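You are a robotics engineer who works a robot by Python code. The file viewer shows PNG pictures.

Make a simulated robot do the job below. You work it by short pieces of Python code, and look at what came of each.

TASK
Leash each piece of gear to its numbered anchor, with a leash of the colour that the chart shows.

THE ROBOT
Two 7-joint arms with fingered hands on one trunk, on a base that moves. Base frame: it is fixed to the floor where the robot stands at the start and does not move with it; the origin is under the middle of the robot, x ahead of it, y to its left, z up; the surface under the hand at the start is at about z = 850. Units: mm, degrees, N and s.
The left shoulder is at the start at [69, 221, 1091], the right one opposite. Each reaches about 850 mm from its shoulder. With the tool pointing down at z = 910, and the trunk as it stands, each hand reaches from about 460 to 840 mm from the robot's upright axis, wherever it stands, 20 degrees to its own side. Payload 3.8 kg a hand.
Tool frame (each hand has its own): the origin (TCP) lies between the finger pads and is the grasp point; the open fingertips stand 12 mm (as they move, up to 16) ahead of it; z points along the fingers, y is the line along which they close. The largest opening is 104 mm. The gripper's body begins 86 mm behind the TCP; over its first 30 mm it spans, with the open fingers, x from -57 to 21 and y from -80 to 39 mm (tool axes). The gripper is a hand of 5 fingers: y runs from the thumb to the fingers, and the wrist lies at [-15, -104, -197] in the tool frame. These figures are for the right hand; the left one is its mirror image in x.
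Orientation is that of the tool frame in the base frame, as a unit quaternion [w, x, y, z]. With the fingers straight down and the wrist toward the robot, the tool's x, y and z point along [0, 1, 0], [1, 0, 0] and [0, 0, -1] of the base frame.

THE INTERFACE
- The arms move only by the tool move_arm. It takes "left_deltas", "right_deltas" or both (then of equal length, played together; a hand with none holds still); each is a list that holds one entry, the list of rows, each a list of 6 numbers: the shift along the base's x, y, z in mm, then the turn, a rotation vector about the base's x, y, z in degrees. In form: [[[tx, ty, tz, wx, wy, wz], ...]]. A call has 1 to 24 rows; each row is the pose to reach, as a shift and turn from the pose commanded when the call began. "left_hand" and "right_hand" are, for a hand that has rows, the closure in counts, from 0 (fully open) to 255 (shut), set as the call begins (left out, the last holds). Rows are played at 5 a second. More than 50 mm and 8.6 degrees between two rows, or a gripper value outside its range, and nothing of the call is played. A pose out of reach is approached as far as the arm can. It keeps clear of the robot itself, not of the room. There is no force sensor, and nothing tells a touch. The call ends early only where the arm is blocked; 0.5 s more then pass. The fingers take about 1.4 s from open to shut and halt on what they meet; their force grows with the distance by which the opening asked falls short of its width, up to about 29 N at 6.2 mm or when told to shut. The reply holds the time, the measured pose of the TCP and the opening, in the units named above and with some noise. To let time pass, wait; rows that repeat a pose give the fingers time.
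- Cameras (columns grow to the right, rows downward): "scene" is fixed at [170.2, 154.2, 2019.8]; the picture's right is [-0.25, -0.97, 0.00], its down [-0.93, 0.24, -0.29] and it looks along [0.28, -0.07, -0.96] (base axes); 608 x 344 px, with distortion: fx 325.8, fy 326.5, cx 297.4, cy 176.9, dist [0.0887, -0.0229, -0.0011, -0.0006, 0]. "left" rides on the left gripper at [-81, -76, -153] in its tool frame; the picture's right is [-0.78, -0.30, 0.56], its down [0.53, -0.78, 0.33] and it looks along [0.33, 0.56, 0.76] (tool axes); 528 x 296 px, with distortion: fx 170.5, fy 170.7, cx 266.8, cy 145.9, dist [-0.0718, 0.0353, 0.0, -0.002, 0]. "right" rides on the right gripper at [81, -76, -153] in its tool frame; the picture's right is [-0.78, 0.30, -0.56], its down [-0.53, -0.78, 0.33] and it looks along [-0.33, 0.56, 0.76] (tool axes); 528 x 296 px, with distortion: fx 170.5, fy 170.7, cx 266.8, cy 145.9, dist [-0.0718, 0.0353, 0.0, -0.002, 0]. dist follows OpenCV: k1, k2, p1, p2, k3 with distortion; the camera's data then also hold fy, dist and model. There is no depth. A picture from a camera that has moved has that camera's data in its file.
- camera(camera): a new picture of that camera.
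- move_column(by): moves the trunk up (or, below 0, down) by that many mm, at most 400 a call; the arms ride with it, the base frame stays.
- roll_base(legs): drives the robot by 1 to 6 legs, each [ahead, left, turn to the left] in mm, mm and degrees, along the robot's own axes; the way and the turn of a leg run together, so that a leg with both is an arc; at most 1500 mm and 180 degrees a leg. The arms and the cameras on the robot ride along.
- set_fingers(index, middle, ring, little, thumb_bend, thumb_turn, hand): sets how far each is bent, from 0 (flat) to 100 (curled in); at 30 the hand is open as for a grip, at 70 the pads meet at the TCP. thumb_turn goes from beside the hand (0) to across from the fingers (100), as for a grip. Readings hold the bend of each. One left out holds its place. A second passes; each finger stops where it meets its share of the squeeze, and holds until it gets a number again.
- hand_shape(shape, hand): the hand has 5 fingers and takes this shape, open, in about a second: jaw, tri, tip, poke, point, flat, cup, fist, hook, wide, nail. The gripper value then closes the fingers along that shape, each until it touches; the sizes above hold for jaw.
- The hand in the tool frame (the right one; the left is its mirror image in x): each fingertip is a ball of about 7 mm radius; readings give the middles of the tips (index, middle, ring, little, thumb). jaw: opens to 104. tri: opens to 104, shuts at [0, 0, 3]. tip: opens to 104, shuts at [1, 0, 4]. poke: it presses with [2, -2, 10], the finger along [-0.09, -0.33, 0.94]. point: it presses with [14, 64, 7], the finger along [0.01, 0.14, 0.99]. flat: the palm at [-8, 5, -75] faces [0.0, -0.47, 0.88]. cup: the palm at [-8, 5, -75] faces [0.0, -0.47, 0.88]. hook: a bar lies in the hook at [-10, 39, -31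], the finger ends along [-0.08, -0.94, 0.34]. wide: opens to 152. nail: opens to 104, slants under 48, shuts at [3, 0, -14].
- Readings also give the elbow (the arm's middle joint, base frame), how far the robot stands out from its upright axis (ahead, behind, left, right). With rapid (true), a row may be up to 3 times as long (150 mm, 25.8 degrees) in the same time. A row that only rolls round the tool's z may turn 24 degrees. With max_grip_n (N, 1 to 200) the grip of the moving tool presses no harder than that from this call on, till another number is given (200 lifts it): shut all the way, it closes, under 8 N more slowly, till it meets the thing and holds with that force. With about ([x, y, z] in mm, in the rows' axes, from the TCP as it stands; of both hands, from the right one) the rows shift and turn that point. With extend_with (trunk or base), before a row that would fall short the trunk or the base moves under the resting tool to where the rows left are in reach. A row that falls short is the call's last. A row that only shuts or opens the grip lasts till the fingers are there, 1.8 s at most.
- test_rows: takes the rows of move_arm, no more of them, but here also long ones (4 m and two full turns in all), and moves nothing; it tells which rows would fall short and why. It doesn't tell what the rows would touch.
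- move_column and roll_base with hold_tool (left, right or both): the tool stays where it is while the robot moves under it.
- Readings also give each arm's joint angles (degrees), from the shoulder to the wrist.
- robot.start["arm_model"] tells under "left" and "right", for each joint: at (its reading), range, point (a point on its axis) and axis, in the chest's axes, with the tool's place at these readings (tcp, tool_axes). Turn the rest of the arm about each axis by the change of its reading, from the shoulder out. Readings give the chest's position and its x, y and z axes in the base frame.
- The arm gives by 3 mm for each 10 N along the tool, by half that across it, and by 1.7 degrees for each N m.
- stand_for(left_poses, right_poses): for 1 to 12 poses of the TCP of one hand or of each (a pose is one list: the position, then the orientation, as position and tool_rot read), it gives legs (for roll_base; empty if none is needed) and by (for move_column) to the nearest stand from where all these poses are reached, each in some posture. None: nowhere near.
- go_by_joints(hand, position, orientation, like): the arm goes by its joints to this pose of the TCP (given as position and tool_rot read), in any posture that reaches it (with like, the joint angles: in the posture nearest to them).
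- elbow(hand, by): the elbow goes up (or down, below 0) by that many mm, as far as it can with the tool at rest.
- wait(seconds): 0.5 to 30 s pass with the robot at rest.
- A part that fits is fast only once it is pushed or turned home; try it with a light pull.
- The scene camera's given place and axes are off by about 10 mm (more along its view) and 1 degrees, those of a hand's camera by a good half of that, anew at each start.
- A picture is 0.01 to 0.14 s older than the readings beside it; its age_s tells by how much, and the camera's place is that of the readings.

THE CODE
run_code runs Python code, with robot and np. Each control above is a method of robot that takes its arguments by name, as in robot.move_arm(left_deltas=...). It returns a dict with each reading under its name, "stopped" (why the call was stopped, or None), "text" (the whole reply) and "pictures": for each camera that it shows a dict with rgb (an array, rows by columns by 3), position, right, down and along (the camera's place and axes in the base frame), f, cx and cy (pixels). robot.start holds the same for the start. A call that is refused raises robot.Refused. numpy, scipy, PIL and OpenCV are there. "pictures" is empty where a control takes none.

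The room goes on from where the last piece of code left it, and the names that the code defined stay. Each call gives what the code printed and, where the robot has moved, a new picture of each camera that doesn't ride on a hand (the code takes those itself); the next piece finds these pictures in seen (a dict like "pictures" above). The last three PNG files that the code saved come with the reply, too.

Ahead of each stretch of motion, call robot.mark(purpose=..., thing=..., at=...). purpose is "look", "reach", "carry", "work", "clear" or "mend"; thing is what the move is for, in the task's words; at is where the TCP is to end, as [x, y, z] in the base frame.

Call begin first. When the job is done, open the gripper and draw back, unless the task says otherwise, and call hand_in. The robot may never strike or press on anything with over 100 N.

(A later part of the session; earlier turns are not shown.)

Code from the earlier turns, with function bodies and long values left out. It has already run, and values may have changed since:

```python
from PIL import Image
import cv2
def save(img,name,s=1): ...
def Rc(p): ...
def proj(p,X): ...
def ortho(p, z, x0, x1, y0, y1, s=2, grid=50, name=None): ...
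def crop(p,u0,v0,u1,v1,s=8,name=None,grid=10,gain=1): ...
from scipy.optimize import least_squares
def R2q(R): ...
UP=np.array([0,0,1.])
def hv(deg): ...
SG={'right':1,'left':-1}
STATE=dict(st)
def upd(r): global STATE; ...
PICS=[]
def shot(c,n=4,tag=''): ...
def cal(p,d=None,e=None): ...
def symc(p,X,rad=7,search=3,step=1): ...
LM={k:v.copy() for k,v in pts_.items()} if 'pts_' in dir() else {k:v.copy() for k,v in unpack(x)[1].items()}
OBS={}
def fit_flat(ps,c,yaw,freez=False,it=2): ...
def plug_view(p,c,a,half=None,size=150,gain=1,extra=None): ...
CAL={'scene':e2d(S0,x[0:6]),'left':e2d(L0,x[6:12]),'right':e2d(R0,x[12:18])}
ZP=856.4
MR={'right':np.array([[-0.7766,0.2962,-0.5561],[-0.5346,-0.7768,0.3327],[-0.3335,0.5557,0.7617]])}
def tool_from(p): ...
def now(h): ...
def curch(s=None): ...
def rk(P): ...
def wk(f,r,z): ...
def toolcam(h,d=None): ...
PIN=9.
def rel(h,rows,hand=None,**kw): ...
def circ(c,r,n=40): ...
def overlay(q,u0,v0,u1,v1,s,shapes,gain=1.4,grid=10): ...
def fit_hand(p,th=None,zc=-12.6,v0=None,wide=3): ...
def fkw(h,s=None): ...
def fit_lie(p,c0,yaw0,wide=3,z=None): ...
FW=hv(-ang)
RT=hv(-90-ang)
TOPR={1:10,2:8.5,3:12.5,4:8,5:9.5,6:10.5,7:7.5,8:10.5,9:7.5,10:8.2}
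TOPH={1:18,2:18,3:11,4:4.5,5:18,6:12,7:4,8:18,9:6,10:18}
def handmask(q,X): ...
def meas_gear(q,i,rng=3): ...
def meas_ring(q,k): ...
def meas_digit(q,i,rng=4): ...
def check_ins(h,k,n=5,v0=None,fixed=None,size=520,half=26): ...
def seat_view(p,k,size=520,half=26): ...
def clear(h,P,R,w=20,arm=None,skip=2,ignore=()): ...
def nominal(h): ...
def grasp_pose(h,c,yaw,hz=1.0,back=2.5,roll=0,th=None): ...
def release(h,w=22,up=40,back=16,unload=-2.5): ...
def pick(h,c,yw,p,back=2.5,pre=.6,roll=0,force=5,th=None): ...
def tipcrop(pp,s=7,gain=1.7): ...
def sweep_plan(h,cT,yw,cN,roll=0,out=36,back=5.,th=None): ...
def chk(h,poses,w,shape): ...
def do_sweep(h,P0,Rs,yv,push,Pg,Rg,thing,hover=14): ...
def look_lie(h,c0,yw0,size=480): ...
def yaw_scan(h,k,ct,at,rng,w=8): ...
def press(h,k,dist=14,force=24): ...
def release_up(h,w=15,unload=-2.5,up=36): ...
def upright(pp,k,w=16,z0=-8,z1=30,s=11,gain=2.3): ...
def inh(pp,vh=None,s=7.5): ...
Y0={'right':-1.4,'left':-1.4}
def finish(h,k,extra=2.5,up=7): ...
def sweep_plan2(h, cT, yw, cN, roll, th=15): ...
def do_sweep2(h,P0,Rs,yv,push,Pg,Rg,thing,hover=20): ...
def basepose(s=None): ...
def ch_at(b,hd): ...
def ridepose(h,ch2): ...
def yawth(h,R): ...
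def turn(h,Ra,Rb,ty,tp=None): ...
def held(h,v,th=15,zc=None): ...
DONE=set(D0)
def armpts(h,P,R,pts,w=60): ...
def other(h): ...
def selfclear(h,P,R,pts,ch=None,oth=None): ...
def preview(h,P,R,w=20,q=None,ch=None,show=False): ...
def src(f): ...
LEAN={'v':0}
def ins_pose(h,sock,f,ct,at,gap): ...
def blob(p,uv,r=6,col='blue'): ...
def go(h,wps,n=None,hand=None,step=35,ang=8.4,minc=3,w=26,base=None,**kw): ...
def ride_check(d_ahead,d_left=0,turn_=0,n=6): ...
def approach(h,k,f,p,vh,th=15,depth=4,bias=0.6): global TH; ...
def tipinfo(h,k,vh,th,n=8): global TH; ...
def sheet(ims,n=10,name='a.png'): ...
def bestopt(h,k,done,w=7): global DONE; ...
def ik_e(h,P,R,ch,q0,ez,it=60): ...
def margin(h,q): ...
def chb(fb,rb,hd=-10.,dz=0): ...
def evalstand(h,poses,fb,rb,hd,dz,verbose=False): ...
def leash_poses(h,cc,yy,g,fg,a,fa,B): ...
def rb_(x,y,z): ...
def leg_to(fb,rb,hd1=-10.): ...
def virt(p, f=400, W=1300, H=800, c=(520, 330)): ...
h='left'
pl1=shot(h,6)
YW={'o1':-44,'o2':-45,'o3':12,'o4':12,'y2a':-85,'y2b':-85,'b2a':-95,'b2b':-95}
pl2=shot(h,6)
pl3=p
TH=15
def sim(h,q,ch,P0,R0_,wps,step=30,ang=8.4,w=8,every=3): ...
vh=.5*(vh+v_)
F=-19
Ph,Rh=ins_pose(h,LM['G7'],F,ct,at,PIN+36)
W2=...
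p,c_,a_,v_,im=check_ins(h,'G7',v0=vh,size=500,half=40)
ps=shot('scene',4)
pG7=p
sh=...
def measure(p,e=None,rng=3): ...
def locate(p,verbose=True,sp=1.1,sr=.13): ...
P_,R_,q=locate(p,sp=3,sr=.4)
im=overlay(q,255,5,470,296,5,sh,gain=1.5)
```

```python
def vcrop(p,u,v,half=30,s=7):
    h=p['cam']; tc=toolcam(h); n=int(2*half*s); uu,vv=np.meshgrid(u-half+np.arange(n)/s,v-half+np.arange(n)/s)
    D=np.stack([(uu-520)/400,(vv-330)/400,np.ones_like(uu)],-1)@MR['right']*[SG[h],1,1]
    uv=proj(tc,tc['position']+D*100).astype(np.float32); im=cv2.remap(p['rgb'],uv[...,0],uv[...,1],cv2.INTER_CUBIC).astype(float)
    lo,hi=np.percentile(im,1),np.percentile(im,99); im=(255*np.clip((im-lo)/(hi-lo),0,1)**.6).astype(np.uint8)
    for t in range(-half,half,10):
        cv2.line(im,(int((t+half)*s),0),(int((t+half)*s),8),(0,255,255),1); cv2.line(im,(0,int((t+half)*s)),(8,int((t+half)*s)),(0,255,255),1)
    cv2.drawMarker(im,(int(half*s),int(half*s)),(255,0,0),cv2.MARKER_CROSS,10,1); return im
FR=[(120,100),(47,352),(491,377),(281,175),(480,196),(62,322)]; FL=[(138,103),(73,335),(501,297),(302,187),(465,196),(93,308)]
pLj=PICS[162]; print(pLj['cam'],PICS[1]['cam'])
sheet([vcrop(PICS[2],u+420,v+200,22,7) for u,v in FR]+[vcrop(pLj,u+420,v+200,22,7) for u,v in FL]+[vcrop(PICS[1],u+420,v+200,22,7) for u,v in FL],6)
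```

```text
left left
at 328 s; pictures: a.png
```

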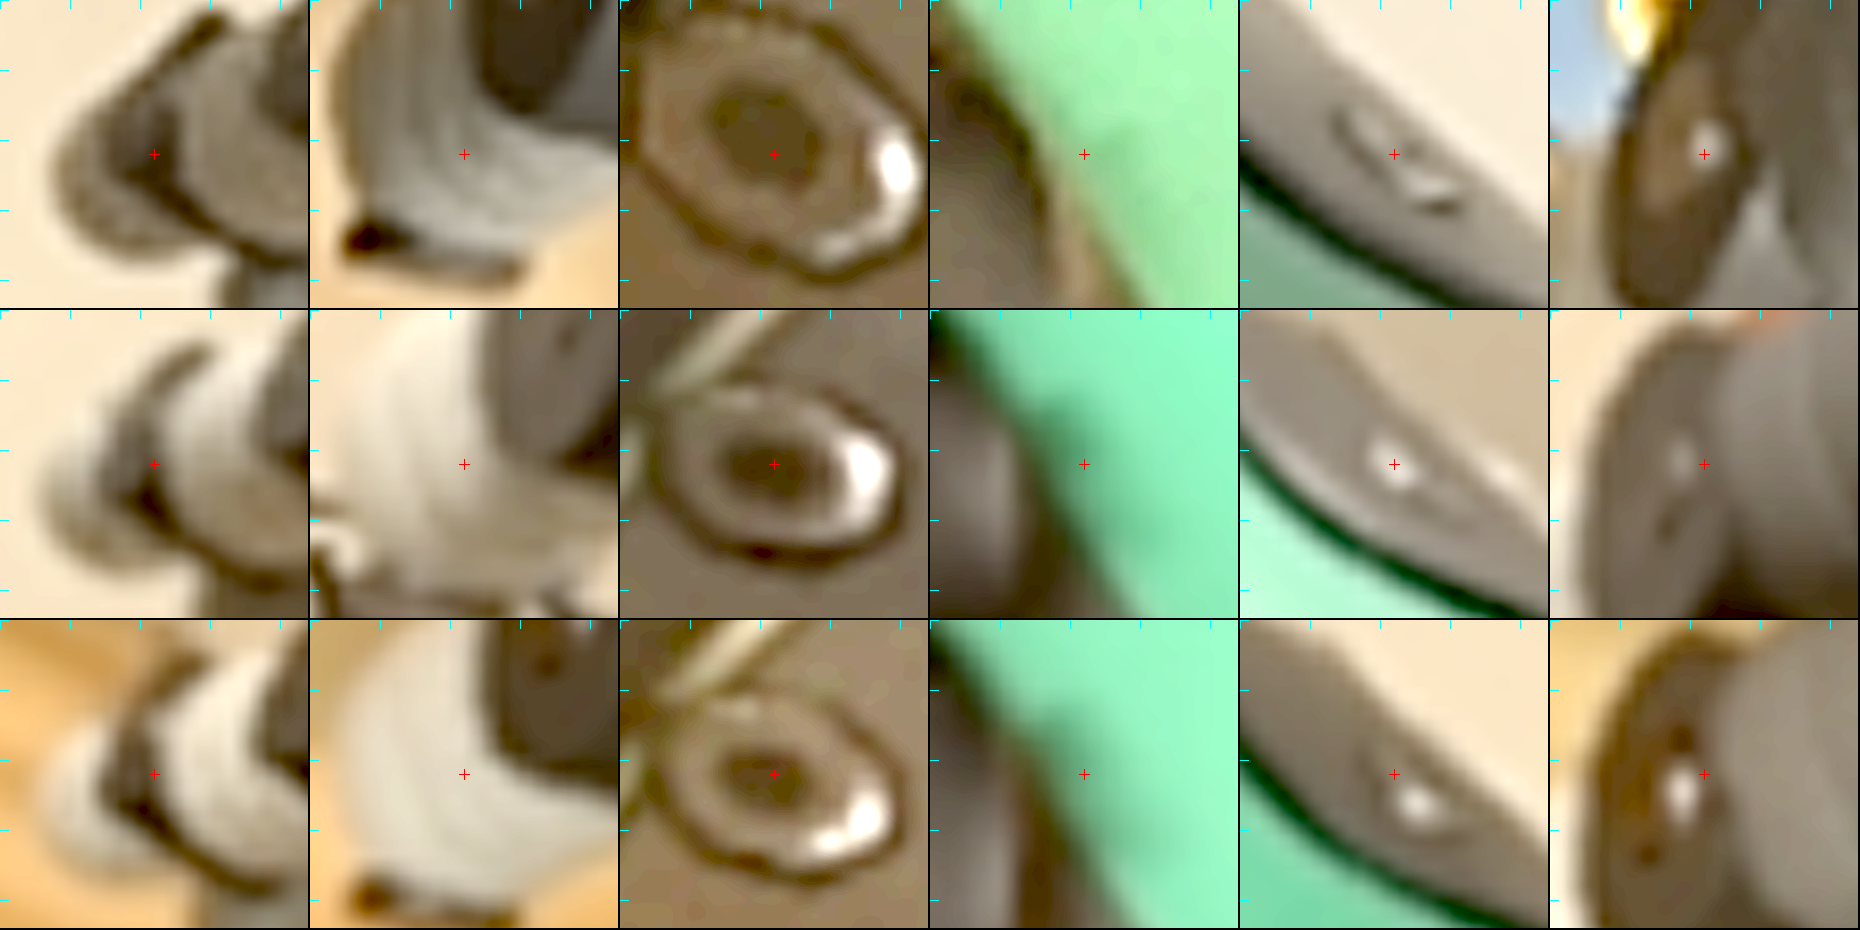

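```python
def v2dir(u,v): d=np.array([(u+420-520)/400,(v+200-330)/400,1.])@MR['right']; return d/np.linalg.norm(d)
tcr=toolcam('right'); tcl0=toolcam('left'); MX=np.array([-1,1,1.])
FEAT=[((119.7,103.4),(137.4,108.0),np.linalg.norm(np.array([6.5,63,2.])-tcr['position']),3,.25),
      ((33.3,364.0),(59.6,352.6),np.linalg.norm(np.array([3,-64,6.])-tcr['position']),3,.25),
      ((489.7,375.4),(500.1,297.7),60,30,.25),((480.9,196.9),(467.5,198.3),100,40,.8)]
FUV=[proj(tcl0,tcl0['position']+100*v2dir(*l)*MX) for r_,l,_,_,_ in FEAT]
LOBS={}
for (i,k),(uv,s) in OBS.items():
    if PICS[i]['cam']=='left' and k[0] in 'GA': LOBS[(i,k)]=(uv,max(s,.25))
for x in (pl1,pl2):
    for k,(c,yw) in x['lie'].items(): LOBS[(x['id'],k)]=(proj(cal(x),c),.35)
for k in ('o1','y2a','y2b'):
    c,yw=fit_lie(pl3,LM[k]+[1,-3.5,0],YW[k]); LOBS[(pl3['id'],k)]=(proj(cal(pl3),c),.35 if k=='o1' else .6); print(k,(c-LM[k]).round(1),yw)
q=pG7['loc'][2]
for k,(uv,s) in pG7['meas'].items(): LOBS[(pG7['id'],k)]=(uv,s)
LOBS[(pG7['id'],'G5')]=(proj(q,LM['G5'])+[-1.5,1.4],.5); LOBS[(pG7['id'],'G6')]=(proj(q,LM['G6'])+[-.6,.3],.6)
def posepri(p):
    h=p['cam']; P0=tool_from(p)[0]; s_=p['state']; return np.mean([P0,np.array(s_[h+'_position']),fkw(h,s_)[0]],0)-P0
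def BAL(so=.8,apply=False):
    ids=sorted({i for i,k in LOBS}); pk=sorted({k for i,k in LOBS if k[0] not in 'GAN'}); nf=len(FEAT)
    PR={i:posepri(PICS[i]) for i in ids}
    def un(x): return x[:6],x[6:9],x[9:9+nf],dict(zip(pk,x[9+nf:9+nf+2*len(pk)].reshape(-1,2))),dict(zip(ids,x[9+nf+2*len(pk):].reshape(-1,6)))
    def res(x):
        d,off,dep,PL_,E=un(x); tc=toolcam('left',d); C={i:cal(PICS[i],d,E[i]+np.r_[off+PR[i],0,0,0]) for i in ids}
        fr=[proj(tc,(tcr['position']+v2dir(*F_[0])*dep[j])*MX)-FUV[j] for j,F_ in enumerate(FEAT)]
        ob={(i,k):proj(C[i],np.r_[LM[k][:2]+PL_[k],ZP] if k in PL_ else LM[k])-uv for (i,k),(uv,s) in LOBS.items()}
        return fr,ob
    def f(x):
        d,off,dep,PL_,E=un(x); fr,ob=res(x)
        r=np.concatenate([ob[k]/LOBS[k][1] for k in ob]); r=np.sign(r)*np.sqrt(8*np.log1p(r*r/8))
        return np.concatenate([r]+[fr[j]/F_[4] for j,F_ in enumerate(FEAT)]+[[(dep[j]-F_[2])/F_[3] for j,F_ in enumerate(FEAT)],d[:3]/6,d[3:]/.7,off/so]+[v/1.5 for v in PL_.values()]+[e/np.r_[.7,.7,.7,.1,.1,.1] for e in E.values()])
    s=least_squares(f,np.r_[CAL['left'],0,0,0,[F_[2] for F_ in FEAT],np.zeros(2*len(pk)+6*len(ids))]); d,off,dep,PL_,E=un(s.x); sd=np.sqrt(np.diag(np.linalg.pinv(s.jac.T@s.jac)))
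    fr,ob=res(s.x)
    print('cal',d.round(2),'sd',sd[:6].round(2),'pos',toolcam('left',d)['position'].round(1),'off',off.round(1),'dep',dep.round(),'cost',round(s.cost,1))
    print('feat',np.round(fr,2).tolist()); print({i:E[i].round(1).tolist() for i in ids}); print({k:v.round(1).tolist() for k,v in PL_.items()})
    print({i:round(float(np.sqrt(np.mean([ob[k]**2 for k in ob if k[0]==i]))),2) for i in ids})
    if apply: CAL['left']=d.copy()
    return d
print(CAL['left'],tcl0['position']); d=BAL()
```

```text
o1 [ 1.3 -3.   0.1] -48.24332757051317
y2a [ 2.2 -4.8  0.2] -84.26859533548252
y2b [ 2.9 -4.4  0.2] -80.07227642593006
[ 7.53   1.178 -7.197  0.202  0.052  0.067] [ -88.617  -83.145 -153.902]
cal [ 9.18 -0.52 -5.61  0.36  0.43 -0.18] sd [0.35 0.44 0.28 0.1  0.09 0.08] pos [ -90.3  -81.4 -152.3] off [-1.4 -0.4  1.5] dep [213. 177.  16. 177.] cost 61.8
feat [[0.7, -0.09], [-0.52, 0.29], [0.08, -0.02], [-4.51, 0.13]]
{1: [0.5, -0.6, 0.1, -0.1, -0.0, 0.1], 3: [0.1, -0.6, 0.4, -0.1, -0.1, 0.1], 163: [0.2, -0.4, -0.1, 0.0, -0.1, 0.0], 164: [-0.2, 0.5, -0.2, 0.0, 0.0, -0.0], 165: [-0.8, 0.4, 0.5, 0.0, 0.1, -0.0], 173: [-0.8, 0.4, 0.5, -0.0, -0.1, -0.1]}
{'b2a': [-0.5, 0.5], 'b2b': [-0.7, 0.4], 'o1': [0.7, 0.0], 'o2': [0.2, -0.5], 'o3': [1.9, 1.0], 'o4': [1.9, 0.5], 'y2a': [0.3, -2.2], 'y2b': [0.2, -1.8]}
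{1: 0.08, 3: 0.1, 163: 0.23, 164: 0.13, 165: 0.18, 173: 0.69}
at 328 s; pictures: none, as the robot has not moved
```

```python
FEAT_all,FUV_all=FEAT,FUV
FEAT=[FEAT_all[0],FEAT_all[1],FEAT_all[3][:2]+(100,15,.8)]; FUV=[FUV_all[i] for i in (0,1,3)]
d=BAL()
FEAT=FEAT[:2]; FUV=FUV[:2]
d=BAL(); d=BAL(so=.1); d=BAL(so=3)
FEAT=[];FUV=[]; d=BAL(); FEAT=FEAT_all[:2]; FUV=FUV_all[:2]
```

```text
cal [ 6.97 -0.17 -6.49  0.21 -0.07 -0.02] sd [0.43 0.32 0.35 0.09 0.11 0.08] pos [ -88.7  -81.5 -154.1] off [-0.8  0.1  0.3] dep [213. 175.  77.] cost 37.5
feat [[0.97, 0.09], [-0.19, -0.07], [-1.27, -0.11]]
{1: [0.5, -0.1, -0.3, -0.0, 0.1, 0.1], 3: [0.4, -0.4, -0.5, 0.0, 0.0, 0.1], 163: [-0.1, 0.1, -0.1, 0.0, 0.0, -0.0], 164: [-0.4, 0.5, -0.3, 0.0, 0.0, -0.0], 165: [-0.9, 0.2, 0.6, 0.1, 0.1, -0.0], 173: [-0.2, -0.3, 0.9, -0.1, 0.1, -0.1]}
{'b2a': [-0.3, -0.1], 'b2b': [-0.6, -0.0], 'o1': [0.9, 0.0], 'o2': [0.5, -0.5], 'o3': [2.2, 0.6], 'o4': [2.3, 0.1], 'y2a': [0.6, -2.1], 'y2b': [0.6, -1.6]}
{1: 0.1, 3: 0.08, 163: 0.21, 164: 0.14, 165: 0.24, 173: 0.57}
cal [ 7.32  0.15 -5.7   0.19 -0.04 -0.02] sd [0.45 0.49 0.42 0.11 0.11 0.09] pos [ -88.5  -81.4 -153.2] off [-1.1  0.1  0.7] dep [213. 175.] cost 32.5
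feat [[0.75, -0.12], [-0.34, 0.16]]
{1: [0.6, -0.2, -0.2, -0.0, 0.0, 0.1], 3: [0.4, -0.5, -0.1, 0.0, 0.0, 0.1], 163: [-0.0, 0.0, -0.1, 0.0, -0.0, 0.0], 164: [-0.3, 0.5, -0.3, 0.0, 0.0, -0.0], 165: [-0.9, 0.2, 0.6, 0.1, 0.1, -0.0], 173: [-0.6, 0.1, 0.6, -0.1, 0.0, -0.1]}
{'b2a': [-0.4, 0.2], 'b2b': [-0.7, 0.2], 'o1': [0.7, 0.0], 'o2': [0.4, -0.6], 'o3': [2.1, 0.5], 'o4': [2.1, 0.0], 'y2a': [0.6, -2.1], 'y2b': [0.7, -1.6]}
{1: 0.08, 3: 0.08, 163: 0.21, 164: 0.14, 165: 0.25, 173: 0.57}
cal [ 7.04 -0.28 -6.12  0.28 -0.1  -0.07] sd [0.41 0.46 0.4  0.11 0.1  0.09] pos [ -88.7  -81.3 -153.8] off [-0.1  0.   0. ] dep [213. 175.] cost 36.5
feat [[0.81, -0.04], [-0.23, -0.01]]
{1: [0.3, -0.1, -0.2, -0.0, 0.0, 0.1], 3: [0.1, -0.4, 0.1, 0.0, 0.0, 0.1], 163: [-0.1, 0.2, -0.1, 0.0, 0.0, -0.0], 164: [-0.6, 0.6, -0.3, 0.0, 0.1, -0.0], 165: [-1.2, 0.2, 0.7, 0.1, 0.1, -0.0], 173: [-1.1, -0.1, 1.1, -0.1, 0.1, -0.1]}
{'b2a': [-0.2, 0.1], 'b2b': [-0.4, 0.1], 'o1': [1.2, -0.2], 'o2': [0.9, -0.7], 'o3': [2.4, 0.2], 'o4': [2.5, -0.3], 'y2a': [1.1, -2.2], 'y2b': [1.2, -1.7]}
{1: 0.1, 3: 0.09, 163: 0.22, 164: 0.14, 165: 0.28, 173: 0.59}
cal [ 7.49  0.33 -5.51  0.15 -0.01 -0.  ] sd [0.47 0.5  0.44 0.12 0.12 0.1 ] pos [ -88.5  -81.5 -152.9] off [-1.6  0.1  1.1] dep [213. 176.] cost 30.6
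feat [[0.72, -0.17], [-0.4, 0.23]]
{1: [0.7, -0.2, -0.2, -0.1, 0.0, 0.1], 3: [0.6, -0.5, -0.2, 0.0, 0.0, 0.1], 163: [-0.0, -0.0, -0.1, 0.0, -0.0, 0.0], 164: [-0.2, 0.4, -0.3, 0.0, 0.0, -0.0], 165: [-0.7, 0.2, 0.6, 0.0, 0.1, -0.0], 173: [-0.4, 0.2, 0.3, -0.1, 0.0, -0.1]}
{'b2a': [-0.5, 0.2], 'b2b': [-0.8, 0.2], 'o1': [0.6, 0.1], 'o2': [0.2, -0.5], 'o3': [2.0, 0.7], 'o4': [2.0, 0.2], 'y2a': [0.3, -2.1], 'y2b': [0.4, -1.6]}
{1: 0.08, 3: 0.08, 163: 0.21, 164: 0.14, 165: 0.24, 173: 0.56}
cal [ 5.95  0.56 -6.47  0.12  0.03  0.1 ] sd [0.81 0.68 0.68 0.11 0.12 0.1 ] pos [ -87.5  -81.8 -154.4] off [-0.9 -0.5 -0.2] dep [] cost 22.0
feat []
{1: [0.2, -0.3, -0.2, -0.0, -0.0, 0.1], 3: [-0.0, -0.7, -0.4, 0.0, -0.0, 0.0], 163: [-0.0, -0.1, -0.1, 0.0, -0.0, 0.0], 164: [-0.1, 0.3, -0.3, 0.0, 0.0, -0.0], 165: [-0.6, 0.2, 0.6, 0.0, 0.1, -0.0], 173: [-0.1, 0.2, 0.3, -0.1, -0.0, -0.1]}
{'b2a': [-0.4, 0.4], 'b2b': [-0.6, 0.4], 'o1': [0.4, 0.3], 'o2': [0.0, -0.4], 'o3': [1.8, 0.8], 'o4': [1.7, 0.4], 'y2a': [0.2, -2.0], 'y2b': [0.3, -1.6]}
{1: 0.06, 3: 0.09, 163: 0.21, 164: 0.13, 165: 0.24, 173: 0.58}
at 328 s; pictures: none, as the robot has not moved
```

```python
CAL['left']=np.array([7.1,0,-6.1,.21,-.06,-.03])
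for k,dv in {'o3':(2.1,.5),'o4':(2.1,0),'y2a':(.6,-2.1),'y2b':(.6,-1.6),'b2a':(-.4,.1),'b2b':(-.6,.1)}.items(): LM[k]=np.r_[LM[k][:2]+dv,ZP]
for x in PICS[166:]:
    if x['cam']=='left' and x['state']['left_grip_width']<9:
        print(x['id'],fit_hand(x,th=15,v0=[-7.5,-2.4,-2])[2].round(1),x['state']['left_grip_width'],x['state']['left_fingertips'][0],x['state']['left_fingertips'][4])
for sp,sr in ((1.1,.13),(2,.25)):
    P_,R_,q=locate(pG7,sp=sp,sr=sr)
ob={k:v for (i,k),v in LOBS.items() if i==pG7['id']}; print({k:(proj(q,LM[k])-v[0]).round(1) for k,v in ob.items()})
sheet([inh(x) for x in PICS[166:] if x['cam']=='left'])
```

```text
167 [-6.4 -1.1 -2.3] 7.7 [-2.9, 10.3, -13.1] [-1.6, -12.5, -14.4]
168 [-7.2 -1.  -2.7] 7.4 [-3.8, 8.4, -13.8] [-3.7, -12.5, -15.3]
169 [-7.3 -1.3 -2.3] 7.4 [-3.8, 8.4, -13.8] [-2.8, -12.5, -16.2]
171 [-8.3 -1.7 -4.7] 6.9 [-3.8, 8.4, -13.8] [-2.8, -12.5, -16.2]
172 [-8.4 -1.7 -4.7] 6.9 [-3.8, 8.4, -13.8] [-2.8, -12.5, -16.2]
173 [-8.5 -1.8 -2.2] 6.9 [-3.8, 8.4, -13.8] [-2.8, -12.5, -16.2]
locate ['G6', 'A6', 'G8', 'G9'] rms 0.50 shift [-1.5 -0.1  1.3] prior [-0.7  0.7  1.2] cam shift [-1.63 -0.13  1.5  -0.   -0.05  0.07]
locate ['A6', 'G7', 'G8', 'G9', 'G10'] rms 0.52 shift [-2.8  0.4  2.8] prior [-0.7  0.7  1.2] cam shift [-2.33  1.1   3.29 -0.28 -0.08 -0.22]
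{'A6': array([-0., -0.]), 'G7': array([-0.5,  0.4]), 'G8': array([0.1, 0.1]), 'G9': array([1.2, 0. ]), 'G10': array([-0.1, -1.1]), 'G5': array([ 1. , -0.8]), 'G6': array([0.4, 0. ])}
at 328 s; pictures: a.png
```

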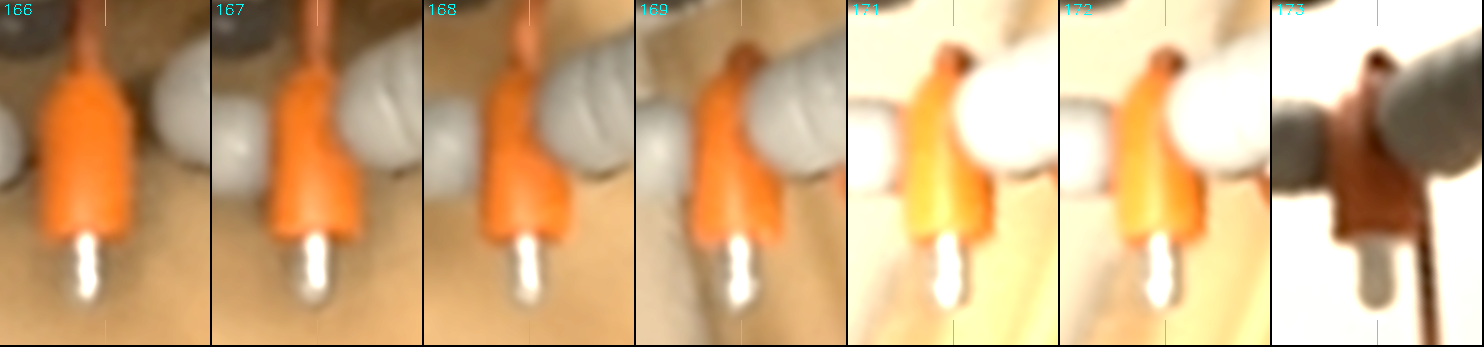

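```python
Y0['left']=-.9; vh=np.array([-8.5,-1.8,-3.]); ct,at=held(h,vh); print(ct,at)
print(clear(h,*ins_pose(h,LM['G7'],F,ct,at,0),7,ignore=('G7',)))
p,vh,ok=approach(h,'G7',F,pG7,vh,bias=.3); print(ok,STATE['left_elbow'],STATE['left_joint angles'])
```

```text
[ -8.28   -1.581 -12.212] [-0.965 -0.052  0.258]
[(2.3, 'plugG8', 27), (2.5, 'plugG6', 17), (3.7, 'rail', 62)]
left at [401.9  -6.8 951.7] err [ 2.3  1.8 -2.3] [ 0.2 -0.1  0.1] w 6.9 q [24, 64, -20, 132, 69, -23, -80] t 329.7
["left joints allow a turn about the tool's z of: [220.0, -90.0]"]
locate ['G6', 'A6', 'G7', 'G8', 'G9', 'G10'] rms 0.29 shift [-2.7 -0.7  2.4] prior [-0.9 -0.2  1.1] cam shift [-2.6  -0.66  2.17  0.    0.09  0.  ]
G7 fit [-8.4 -1.7 -2.7] tip-sock: depth -1.7 left 0.3 up 4.6 lean depth -1.2 left -0.8
fit change 0.2 held [ -8.2  -1.4 -12. ] offset [-0.5  1.   4.6]
left at [401.5  -8.4 945.4] moved [-0.3 -1.6 -6.4] [-0.1 -0.1 -0.1] w 6.8 tips [-3.8, 8.4, -13.8] [-2.8, -12.5, -16.2] t 331.3
locate ['A5', 'G6', 'G7', 'G8', 'G9', 'G10'] rms 0.45 shift [-2.5 -0.5  2.1] prior [-1.2 -0.1  0.5] cam shift [-2.43 -0.47  1.86  0.01  0.07 -0.02]
[398.9  -8.9 947.4]
True [62.1, 408.7, 962.4] [23.1, 63.7, -20.8, 131.7, 68.1, -22.4, -80.4]
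at 332 s; pictures: scene, a.png
```

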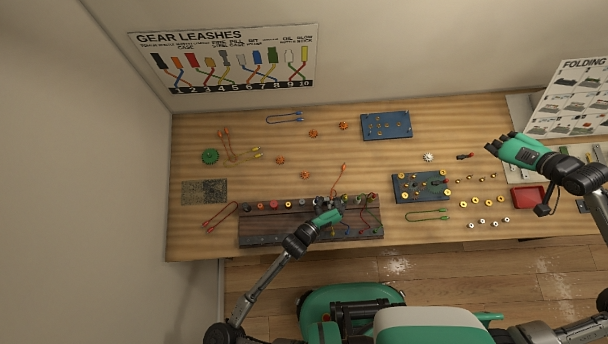

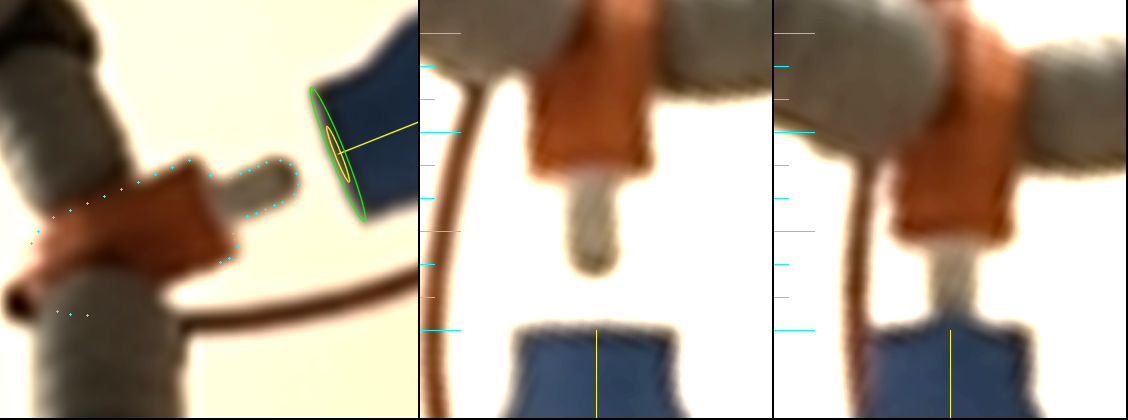

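```python
def press(h,k,dist=15,force=27,back=.8,side=0):
    P_,R_=now(h); los=R_[:,2]*[1,1,0]; los/=np.linalg.norm(los); lat=np.cross(UP,los)
    n=int(np.ceil(dist/2.6))
    r=rel(h,[[0,0,0]]+[-UP*dist*(i+1)/n-(los*back-lat*side)*min(1,(i+1)/3) for i in range(n)],max_grip_n=force)
    p=shot(h,5); P_,R_,q=locate(p); print(P_.round(1)); sheet([upright(p,k),seat_view(p,k,418),inh(p)]); return p
p=press(h,'G7',14.5)
```

```text
left at [400.2  -9.7 936.5] moved [-1.2 -1.1 -8.8] [-0.2 -0.4 -0. ] w 4.6 tips [-3.3, 8.5, -13.0] [-1.2, -10.9, -15.6] t 334.8
locate ['G6', 'G7', 'G9', 'G10'] rms 0.40 shift [-2.6  1.2  1.5] prior [-1.1  1.3  0.3] cam shift [-2.32  1.43  1.4  -0.09  0.08 -0.03]
[397.6  -8.5 938. ]
at 335 s; pictures: scene, a.png
```

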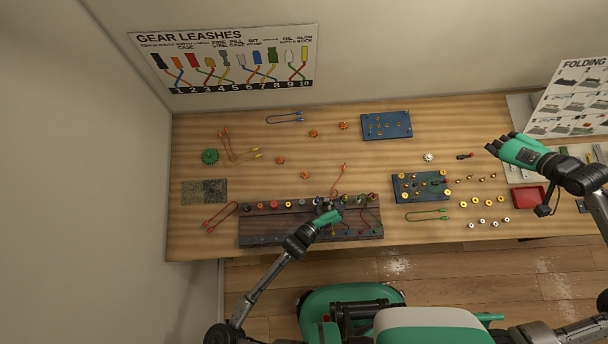

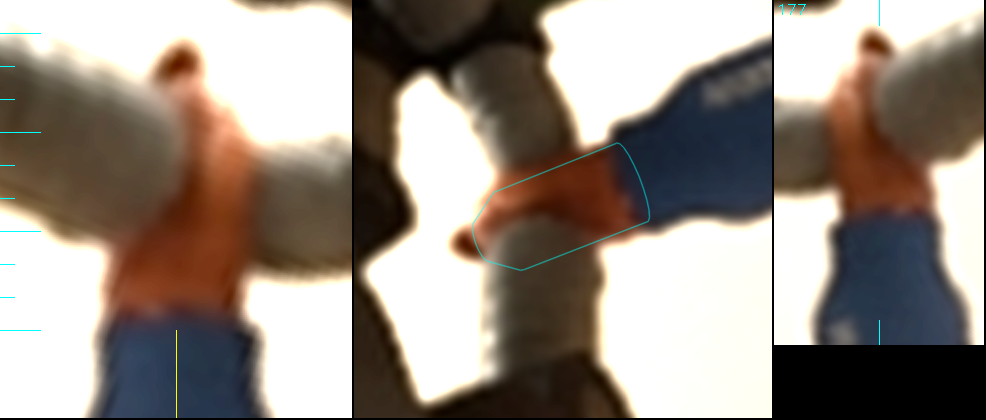

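```python
def pull(h,k,up=9):
    r=rel(h,[[0,0,up*.35],[0,0,up*.7],[0,0,up]])
    p=shot(h,5); print(locate(p)[0].round(1)); DONE.add(k); sheet([upright(p,k),seat_view(p,k,418),inh(p)]); return p
p=pull(h,'G7',9)
ps=shot('scene',6); cB,yB=fit_flat([cal(ps)],np.array([514,-89,ZP]),-32)[:2]; print(cB,yB,rk(cB))
Pg,Rg=grasp_pose(h,cB,yB,hz=.9,back=5); print(chk(h,[(Pg,Rg)],24,'nail'))
```

```text
left at [400.8  -7.6 938.4] moved [0.6 2.  1.9] [0.3 0.5 0.1] w 4.5 tips [-4.3, 8.4, -14.2] [-3.2, -10.9, -15.2] t 335.7
locate ['G6', 'G7', 'G9', 'G10'] rms 0.42 shift [-3.1 -0.3  1.1] prior [-0.7  0.1  0.6] cam shift [-2.7   0.1   1.01 -0.13  0.07 -0.03]
[397.8  -7.9 939.4]
[504.985 -93.947 856.63 ] -32.29178146007027 (np.float64(133.3139347746475), np.float64(355.89941149752167))
[(np.float64(0.0), [(18.0, 'plugG10', 57), (18.3, 'plugG9', 45)])]
at 336 s; pictures: scene, a.png
```

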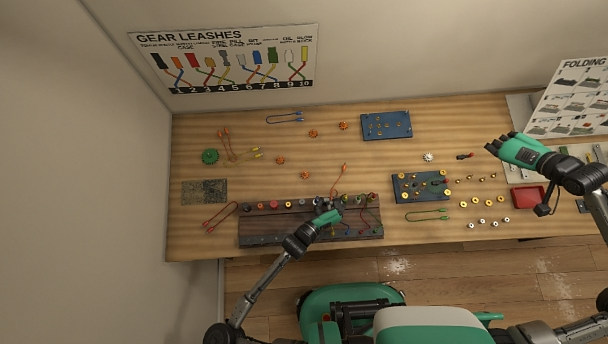

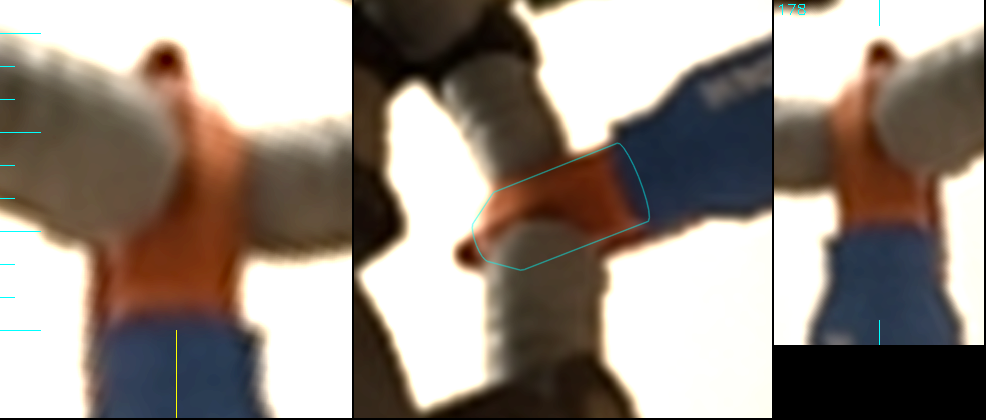

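```python
LEAN['v']=0
r=release_up(h,w=15,unload=-1,up=42)
p=shot(h,5); locate(p)
Pb,Rb=now(h)
W3=[(Pb+UP*28+FW*10,turn(h,Rb,Rg,.04,.2)),(wk(60,320,1020),turn(h,Rb,Rg,.3,.7)),(Pg+UP*110,turn(h,Rb,Rg,.85,.95)),(Pg+UP*55,Rg),(Pg+UP*15,Rg)]
q=np.array(STATE['left_joint angles']); print(q,STATE['left_elbow'])
_=sim(h,q,curch(),Pb,Rb,W3)
q2,e,pts=ik_e(h,Pb,Rb,curch(),q,1070); print(q2.round(),pts[3]); _=sim(h,q2,curch(),Pb,Rb,W3)
sheet([upright(p,'G7'),seat_view(p,'G7',418)])
```

```text
left at [394.   -6.6 981. ] moved [-6.8  1.  42.7] [ 0.   0.  -0.1] w 15.9 tips [-3.6, 15.0, -13.2] [-3.0, -16.5, -14.5] t 337.6
locate ['G5', 'G6', 'A6', 'G7', 'G8', 'G9'] rms 0.43 shift [-3.   0.3  1.2] prior [-1.2  1.5  0.6] cam shift [-2.96  0.44  1.34 -0.05 -0.05 -0.05]
[ 25.   66.4 -17.  134.9  69.2 -25.6 -75.2] [61.6, 417.4, 975.9]
0 [398.  -7. 993.] [ 35.  61. -19. 134.  67. -40. -65.] 0.0 el [-366.  -53.] 964 [(34.1, 'plugG8', 3), (39.7, 'plugG7', 2)] 322
3 [ 412.  -17. 1012.] [ 58.  49. -29. 126.  62. -67. -39.] 0.0 el [-288.  -15.] 970 [(54.3, 'plugG8', 3), (58.3, 'plugG7', 14)] 322
6 [ 427.  -32. 1016.] [ 73.  40. -38. 115.  60. -81. -15.] 0.0 el [-234.   22.] 997 [(66.1, 'plugG7', 15), (71.1, 'plugG8', 2)] 315
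9 [ 442.  -47. 1016.] [ 84.  35. -47. 102.  63. -88.   5.] 0.0 el [-205.   46.] 1032 [(72.0, 'plugG8', 15), (76.0, 'plugG7', 15)] 301
12 [459. -60. 999.] [ 87.  35. -56. 102.  53. -87.  34.] 0.0 el [-200.   51.] 1042 [(58.4, 'plugG8', 15), (73.1, 'plugG7', 15)] 269
15 [476. -72. 981.] [ 91.  30. -64.  98.  45. -91.  61.] 0.0 el [-187.   71.] 1052 [(62.4, 'plugG8', 15), (71.2, 'G8', 15)] 222
18 [493. -85. 963.] [ 95.  24. -71.  89.  43. -97.  86.] 0.0 el [-172.  103.] 1066 [(81.0, 'plugG8', 17), (84.6, 'plugG9', 15)] 197
21 [502. -92. 928.] [  96.   17.  -78.   80.   43. -103.  112.] 0.0 el [-162.  137.] 1069 [(64.9, 'plugG8', 44), (78.6, 'G8', 38)] 205
24 [502. -92. 858.] [  93.   13.  -85.   74.   43. -102.  129.] 0.0 el [-161.  158.] 1048 [(14.1, 'table', 15), (23.8, 'plugG9', 45)] 209
[ 79.  81. -75. 134.  49. -10. -44.] [  79.511  433.379 1070.   ]
0 [398.  -7. 993.] [ 88.  79. -77. 134.  64. -20. -47.] 0.0 el [-366.  -83.] 1077 [(34.1, 'plugG8', 3), (39.7, 'plugG7', 2)] 322
3 [ 412.  -17. 1012.] [ 95.  66. -71. 126.  71. -46. -28.] 0.0 el [-308.  -59.] 1083 [(54.3, 'plugG8', 3), (58.3, 'plugG7', 14)] 322
6 [ 427.  -32. 1016.] [ 99.  54. -70. 115.  73. -63.  -7.] 0.0 el [-255.  -22.] 1091 [(66.1, 'plugG7', 15), (71.1, 'plugG8', 2)] 315
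9 [ 442.  -47. 1016.] [102.  44. -71. 102.  76. -73.  11.] 0.0 el [-220.   15.] 1102 [(72.0, 'plugG8', 15), (76.0, 'plugG7', 15)] 301
12 [459. -60. 999.] [102.  40. -75. 102.  63. -76.  41.] 0.0 el [-209.   30.] 1102 [(58.4, 'plugG8', 15), (73.1, 'plugG7', 15)] 269
15 [476. -72. 981.] [103.  34. -79.  98.  54. -84.  68.] 0.0 el [-192.   57.] 1102 [(62.4, 'plugG8', 15), (71.2, 'G8', 15)] 222
18 [493. -85. 963.] [104.  26. -83.  89.  52. -92.  92.] 0.0 el [-174.   95.] 1104 [(81.0, 'plugG8', 17), (84.6, 'plugG9', 15)] 197
21 [502. -92. 928.] [103.  18. -88.  80.  52. -98. 116.] 0.0 el [-162.  134.] 1099 [(64.9, 'plugG8', 44), (78.6, 'G8', 38)] 205
24 [502. -92. 858.] [ 98.  13. -92.  74.  50. -99. 132.] 0.0 el [-158.  158.] 1070 [(14.1, 'table', 15), (23.8, 'plugG9', 45)] 209
at 338 s; pictures: scene, a.png
```

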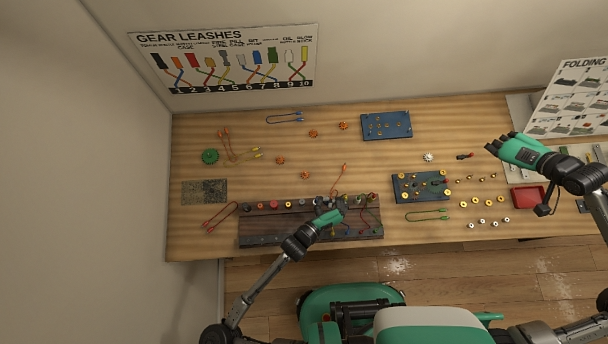

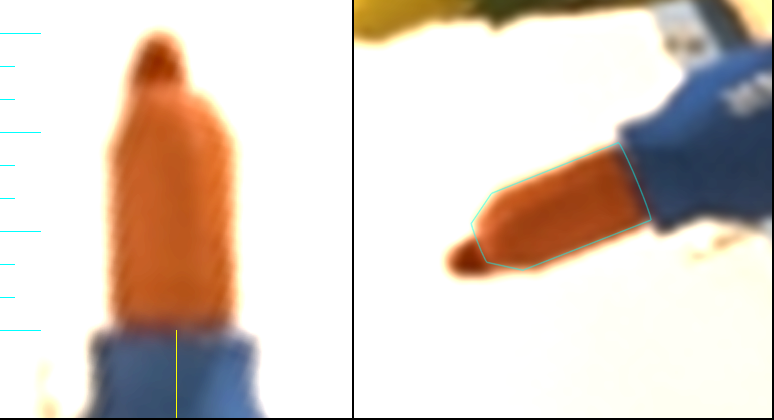

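```python
robot.mark(purpose='reach',thing='free plug of the orange leash',at=Pg.round(0).tolist())
r=upd(robot.elbow(hand=h,by=100)); print(r['left_elbow'],r['left_joint angles'])
Pb,Rb=now(h)
r=go(h,W3[:-1],hand=200,step=35,ang=8.4)
p,c,yw,im=look_lie(h,cB,yB); sheet([im,cv2.resize(p['rgb'],None,fx=1.6,fy=1.6)],2)
```

```text
[77.1, 430.7, 1067.0] [76.1, 81.7, -72.1, 134.9, 50.9, -9.8, -46.0]
preview 24 (30.2, 'plugG8', 3) 0 0.0 [ 101.   14.  -90.   75.   51. -102.  129.]
left at [499.9 -92.9 896.9] err [-2.  -1.3 -0.8] [-0.1 -0.2  0.3] w 21.4 q [92, 13, -77, 76, 39, -108, 124] elbow [253.7, 154.9, 1049.2] t 344.7
lie [507.8 -99.3 856.6] -28.4 was [505.  -93.9 856.6] -32.3
at 345 s; pictures: scene, a.png
```

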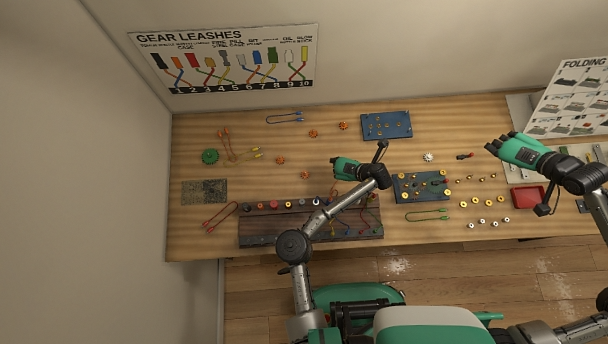

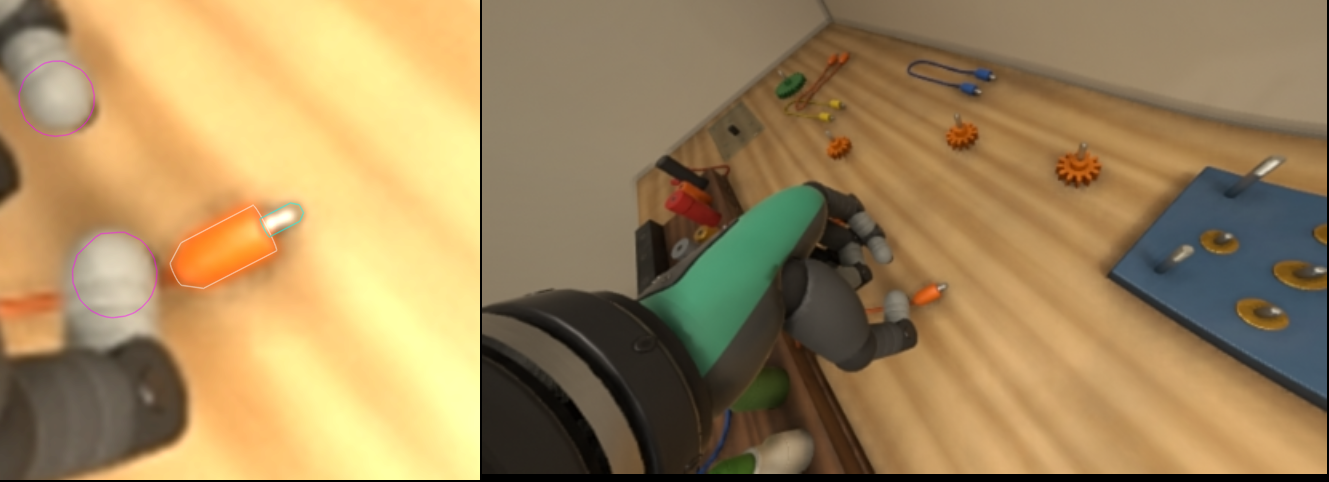

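```python
Pg,Rg=grasp_pose(h,c,yw,hz=.9,back=5)
r=go(h,[(Pg+UP*30,Rg),(Pg+UP*15,Rg)],step=14)
p,c,yw,im=look_lie(h,c,yw); sheet([im],1)
```

```text
preview 3 (14.1, 'table', 15) 2 0.0 [  92.   10.  -83.   69.   41. -104.  130.]
left at [506.6 -95.6 858.8] err [2.  1.5 1.1] [ 0.1 -0.1 -0.3] w 21.4 q [89, 10, -80, 70, 37, -105, 128] elbow [246.3, 138.9, 1034.3] t 346.5
lie [510.4 -97.2 856.6] -32.6 was [507.8 -99.3 856.6] -28.4
at 347 s; pictures: scene, a.png
```

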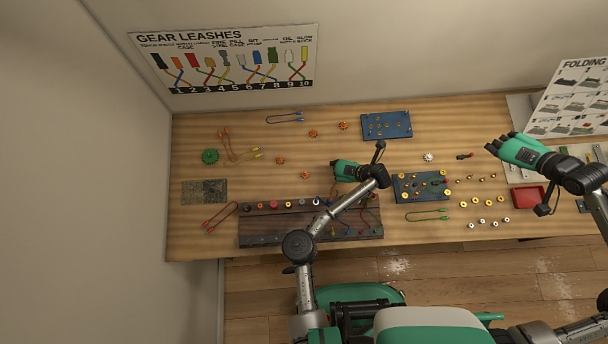

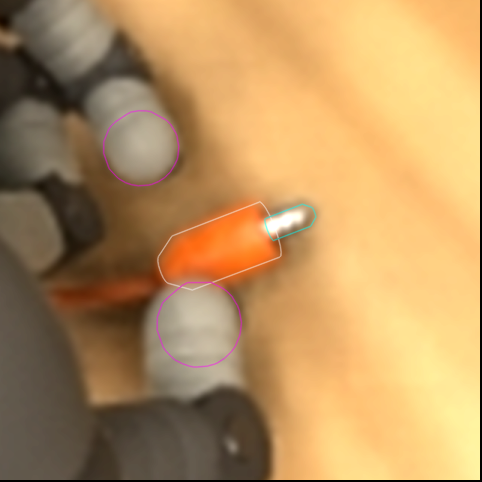

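```python
def pick_lift(h,c,yw,p,thing,back=5.5,th=15,drift=(0,0),roll=0):
    global TH; TH=th
    p0,pA=pick(h,c,yw,p,back=back,th=th,roll=roll)
    robot.mark(purpose='carry',thing=thing,at=[float(round(c[0])),float(round(c[1])),890.])
    d=np.r_[drift,0]; r=rel(h,[UP*6,UP*14,UP*22+d*.1,UP*32+d*.4,UP*45+d],max_grip_n=7)
    p=shot(h,5); c_,a_,vh=fit_hand(p,th=th,v0=[8*SG[h],-1.3,0]); print('in hand',vh.round(1),held(h,vh,th)[0].round(1))
    sheet([plug_view(toolcam(h)|{'rgb':x['rgb']},c_,a_,half=26,size=400,gain=1.3) for x in (p0,pA,p)]+[inh(p)],4)
    return p,vh
p,vh=pick_lift(h,c,-31.5,p,'free plug of the orange leash')
```

```text
left at [504.7 -93.5 842.6] err [-2.2  1.1 -0.1] [0.2 0.1 0. ] w 21.3 q [88, 12, -80, 71, 36, -103, 127] t 347.4
["left joints allow a turn about the tool's z of: [110.0, -50.0]"]
left at [504.9 -93.5 842.5] moved [ 0.2 -0.  -0.1] [-0.  0.  0.] w 9.9 tips [-4.1, 10.1, -13.3] [-3.9, -13.6, -14.8] t 348.2
left at [505.8 -94.9 885.6] moved [ 0.9 -1.4 43. ] [-0.1  0.1  0.1] w 6.8 tips [-3.1, 10.5, -13.0] [-3.4, -13.5, -16.0] t 349.7
in hand [-7.1 -1.1 -3.5] [ -7.4  -1.4 -13.2]
at 350 s; pictures: scene, a.png
```

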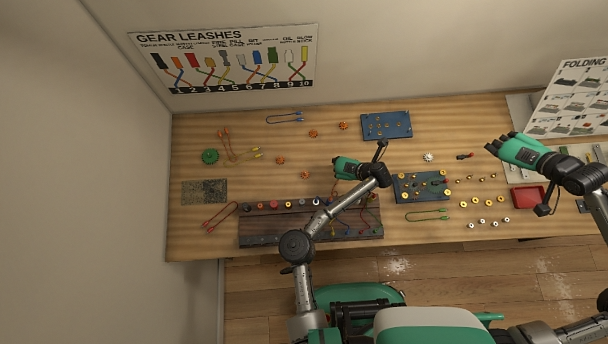

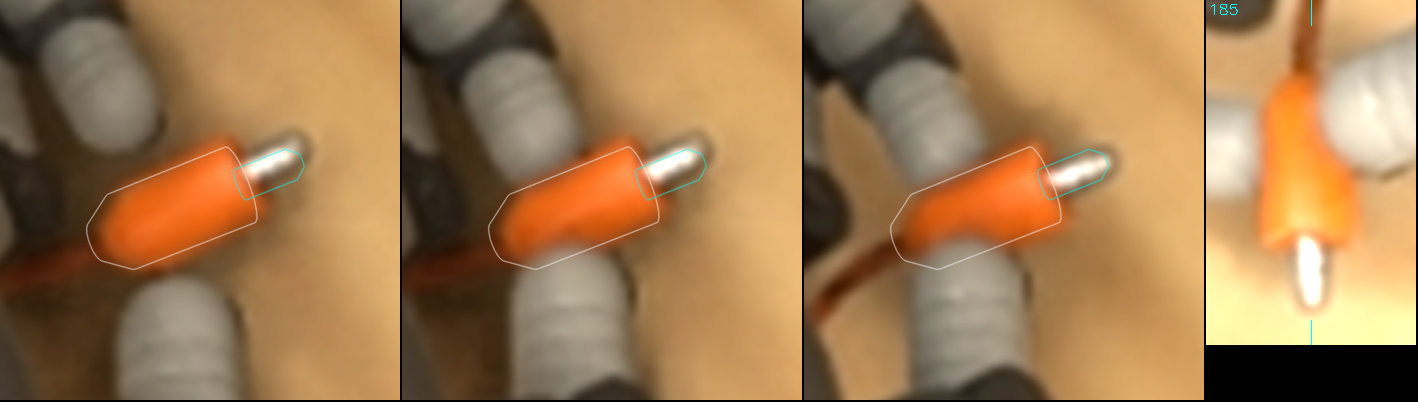

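```python
vh=np.array([-8.3,-1.1,-3]); ct,at=held(h,vh)
for x in yaw_scan(h,'A6',ct,at,range(-34,-7,4),w=7): print(x)
F=-22
Ph,Rh=ins_pose(h,LM['A6'],F,ct,at,PIN+36); P_,R_=now(h)
W=[(P_+[4,3,38],turn(h,R_,Rh,.08,.02)),(wk(135,335,975),turn(h,R_,Rh,.35,.1)),(wk(125,305,1025),turn(h,R_,Rh,.65,.3)),(wk(112,285,1058),turn(h,R_,Rh,.88,.55)),(wk(100,277,1072),turn(h,R_,Rh,1,.8))]
q,Pa,Ra=sim(h,np.array(STATE['left_joint angles']),curch(),P_,R_,W)
ch2=chb(-514-100,422,-9.9); Pa=Pa-hv(-9.9)*100
W2=[(wk(-45,262,1050),turn(h,Ra,Rh,1,.6)),(Ph+UP*50+FW*18+RT*6,Rh),(Ph+UP*14+FW*2,Rh),(Ph,Rh)]
_=sim(h,q,ch2,Pa,Ra,W2+[(Ph-UP*45,Rh)],step=20)
```

```text
(-34, [(14.1, 'plugA7'), (25.4, 'board')])
(-30, [(12.0, 'plugA7'), (25.4, 'board')])
(-26, [(10.2, 'plugA7'), (25.4, 'board')])
(-22, [(8.1, 'plugA7'), (25.4, 'board')])
(-18, [(6.2, 'plugA7'), (25.4, 'board')])
(-14, [(4.5, 'plugA7'), (25.4, 'board')])
(-10, [(3.3, 'plugA7'), (25.4, 'board')])
0 [508. -93. 907.] [  94.   15.  -78.   76.   41. -104.  117.] 0.0 el [-161.  151.] 1058 [(55.4, 'plugG8', 44), (62.0, 'plugG9', 45)] 203
3 [510. -84. 945.] [100.  24. -81.  84.  49. -92.  96.] 0.0 el [-170.  106.] 1090 [(83.9, 'plugG8', 45), (94.2, 'G8', 17)] 209
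6 [510. -74. 972.] [103.  30. -80.  86.  58. -81.  70.] 0.0 el [-183.   75.] 1105 [(92.5, 'plugG8', 17), (96.2, 'G8', 15)] 224
9 [509. -61. 996.] [105.  35. -79.  88.  65. -74.  42.] 0.0 el [-193.   55.] 1113 [(97.5, 'plugG8', 15), (105.1, 'G8', 15)] 252
12 [ 507.  -46. 1018.] [106.  37. -76.  87.  74. -71.  13.] 0.0 el [-201.   43.] 1118 [(113.5, 'plugG7', 15), (113.6, 'plugG8', 15)] 296
15 [ 502.  -34. 1038.] [104.  42. -72.  91.  80. -67. -13.] 0.0 el [-216.   21.] 1112 [(125.0, 'plugG7', 15), (130.8, 'plugG8', 15)] 318
18 [ 497.  -22. 1056.] [101.  48. -67.  95.  88. -63. -42.] 0.0 el [-234.   -1.] 1100 [(139.9, 'plugG8', 3), (139.9, 'plugG7', 15)] 322
21 [ 489.  -13. 1068.] [ 91.  57. -59. 103.  97. -51. -69.] 0.0 el [-270.  -33.] 1073 [(132.7, 'plugG8', 7), (140.3, 'plugG7', 3)] 322
22 [ 486.  -10. 1072.] [ 87.  59. -56. 104. 102. -48. -82.] 0.0 el [-281.  -40.] 1063 [(130.0, 'plugG8', 7), (132.7, 'G5', 62)] 322
0 [ 374.   15. 1064.] [ 82.  64. -54. 110. 102. -42. -83.] 0.0 el [-404.  -54.] 1058 [(113.2, 'plugG8', 3), (113.7, 'plugG7', 2)] 322
3 [ 338.   36. 1032.] [ 66.  77. -49. 123. 107. -24. -96.] 0.0 el [-469.  -81.] 1058 [(103.6, 'plugG7', 2), (104.1, 'plugG6', 15)] 322
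6 [315.  50. 984.] [  41.   84.  -37.  129.  130.  -11. -128.] 0.0 el [-506.  -89.] 1063 [(71.3, 'plugA7', 5), (86.9, 'G5', 15)] 322
9 [301.  57. 932.] [   5.   75.   -7.  129.  123.  -14. -133.] 0.0 el [-530.  -81.] 1011 [(28.0, 'plugA7', 3), (41.5, 'rail', 15)] 322
11 [300.  57. 896.] [   1.   62.   -5.  126.  109.  -22. -130.] 0.0 el [-545.  -56.] 950 [(4.9, 'rail', 15), (8.1, 'plugA7', 27)] 322
at 350 s; pictures: none, as the robot has not moved
```

```python
robot.mark(purpose='carry',thing='orange leash plug to anchor 6',at=Ph.round(0).tolist())
r=go(h,W,step=30,ang=8.4,w=7)
rc=ride_check(-100,0,0,3); print(rc); assert min(x[0] for o in rc for x in o)>25
r=upd(robot.roll_base(legs=[[-100,0,0]])); print(r['robot x, y, heading'],rk(basepose()[0]))
p=shot(h,5); locate(p); ps=shot('scene',3); print(fit_hand(p,v0=vh)[2])
save(p['rgb'],'b.png',2); crop(ps,260,150,400,260,6,name='c.png',gain=1.3);
```

```text
preview 23 (55.4, 'plugG8', 44) 0 0.0 [ 87.  59. -56. 104. 102. -48. -82.]
left at [ 487.2   -9.1 1072.9] err [0.8 1.2 0.9] [-0.2  0.1  0.3] w 5.6 q [86, 59, -54, 104, 102, -49, -81] elbow [168.6, 369.3, 1060.8] t 355.5
[[(216.4, 'gearbox', 0), (121.0, 'plugG8', 6)], [(216.5, 'gearbox', 0), (115.3, 'plugG8', 3)], [(217.3, 'gearbox', 0), (117.2, 'plugG8', 3)]]
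[-245.5, -23.9, -9.7] (np.float64(-617.0918665999302), np.float64(422.2103866582105))
locate ['G9', 'G10'] rms 0.31 shift [-2.4  2.2  1.8] prior [-2.6  1.5  2.9] cam shift [-2.52  2.04  1.99  0.03 -0.08 -0.01]
[-9.041 -2.971 -2.803]
at 358 s; pictures: scene, b.png, c.png
```

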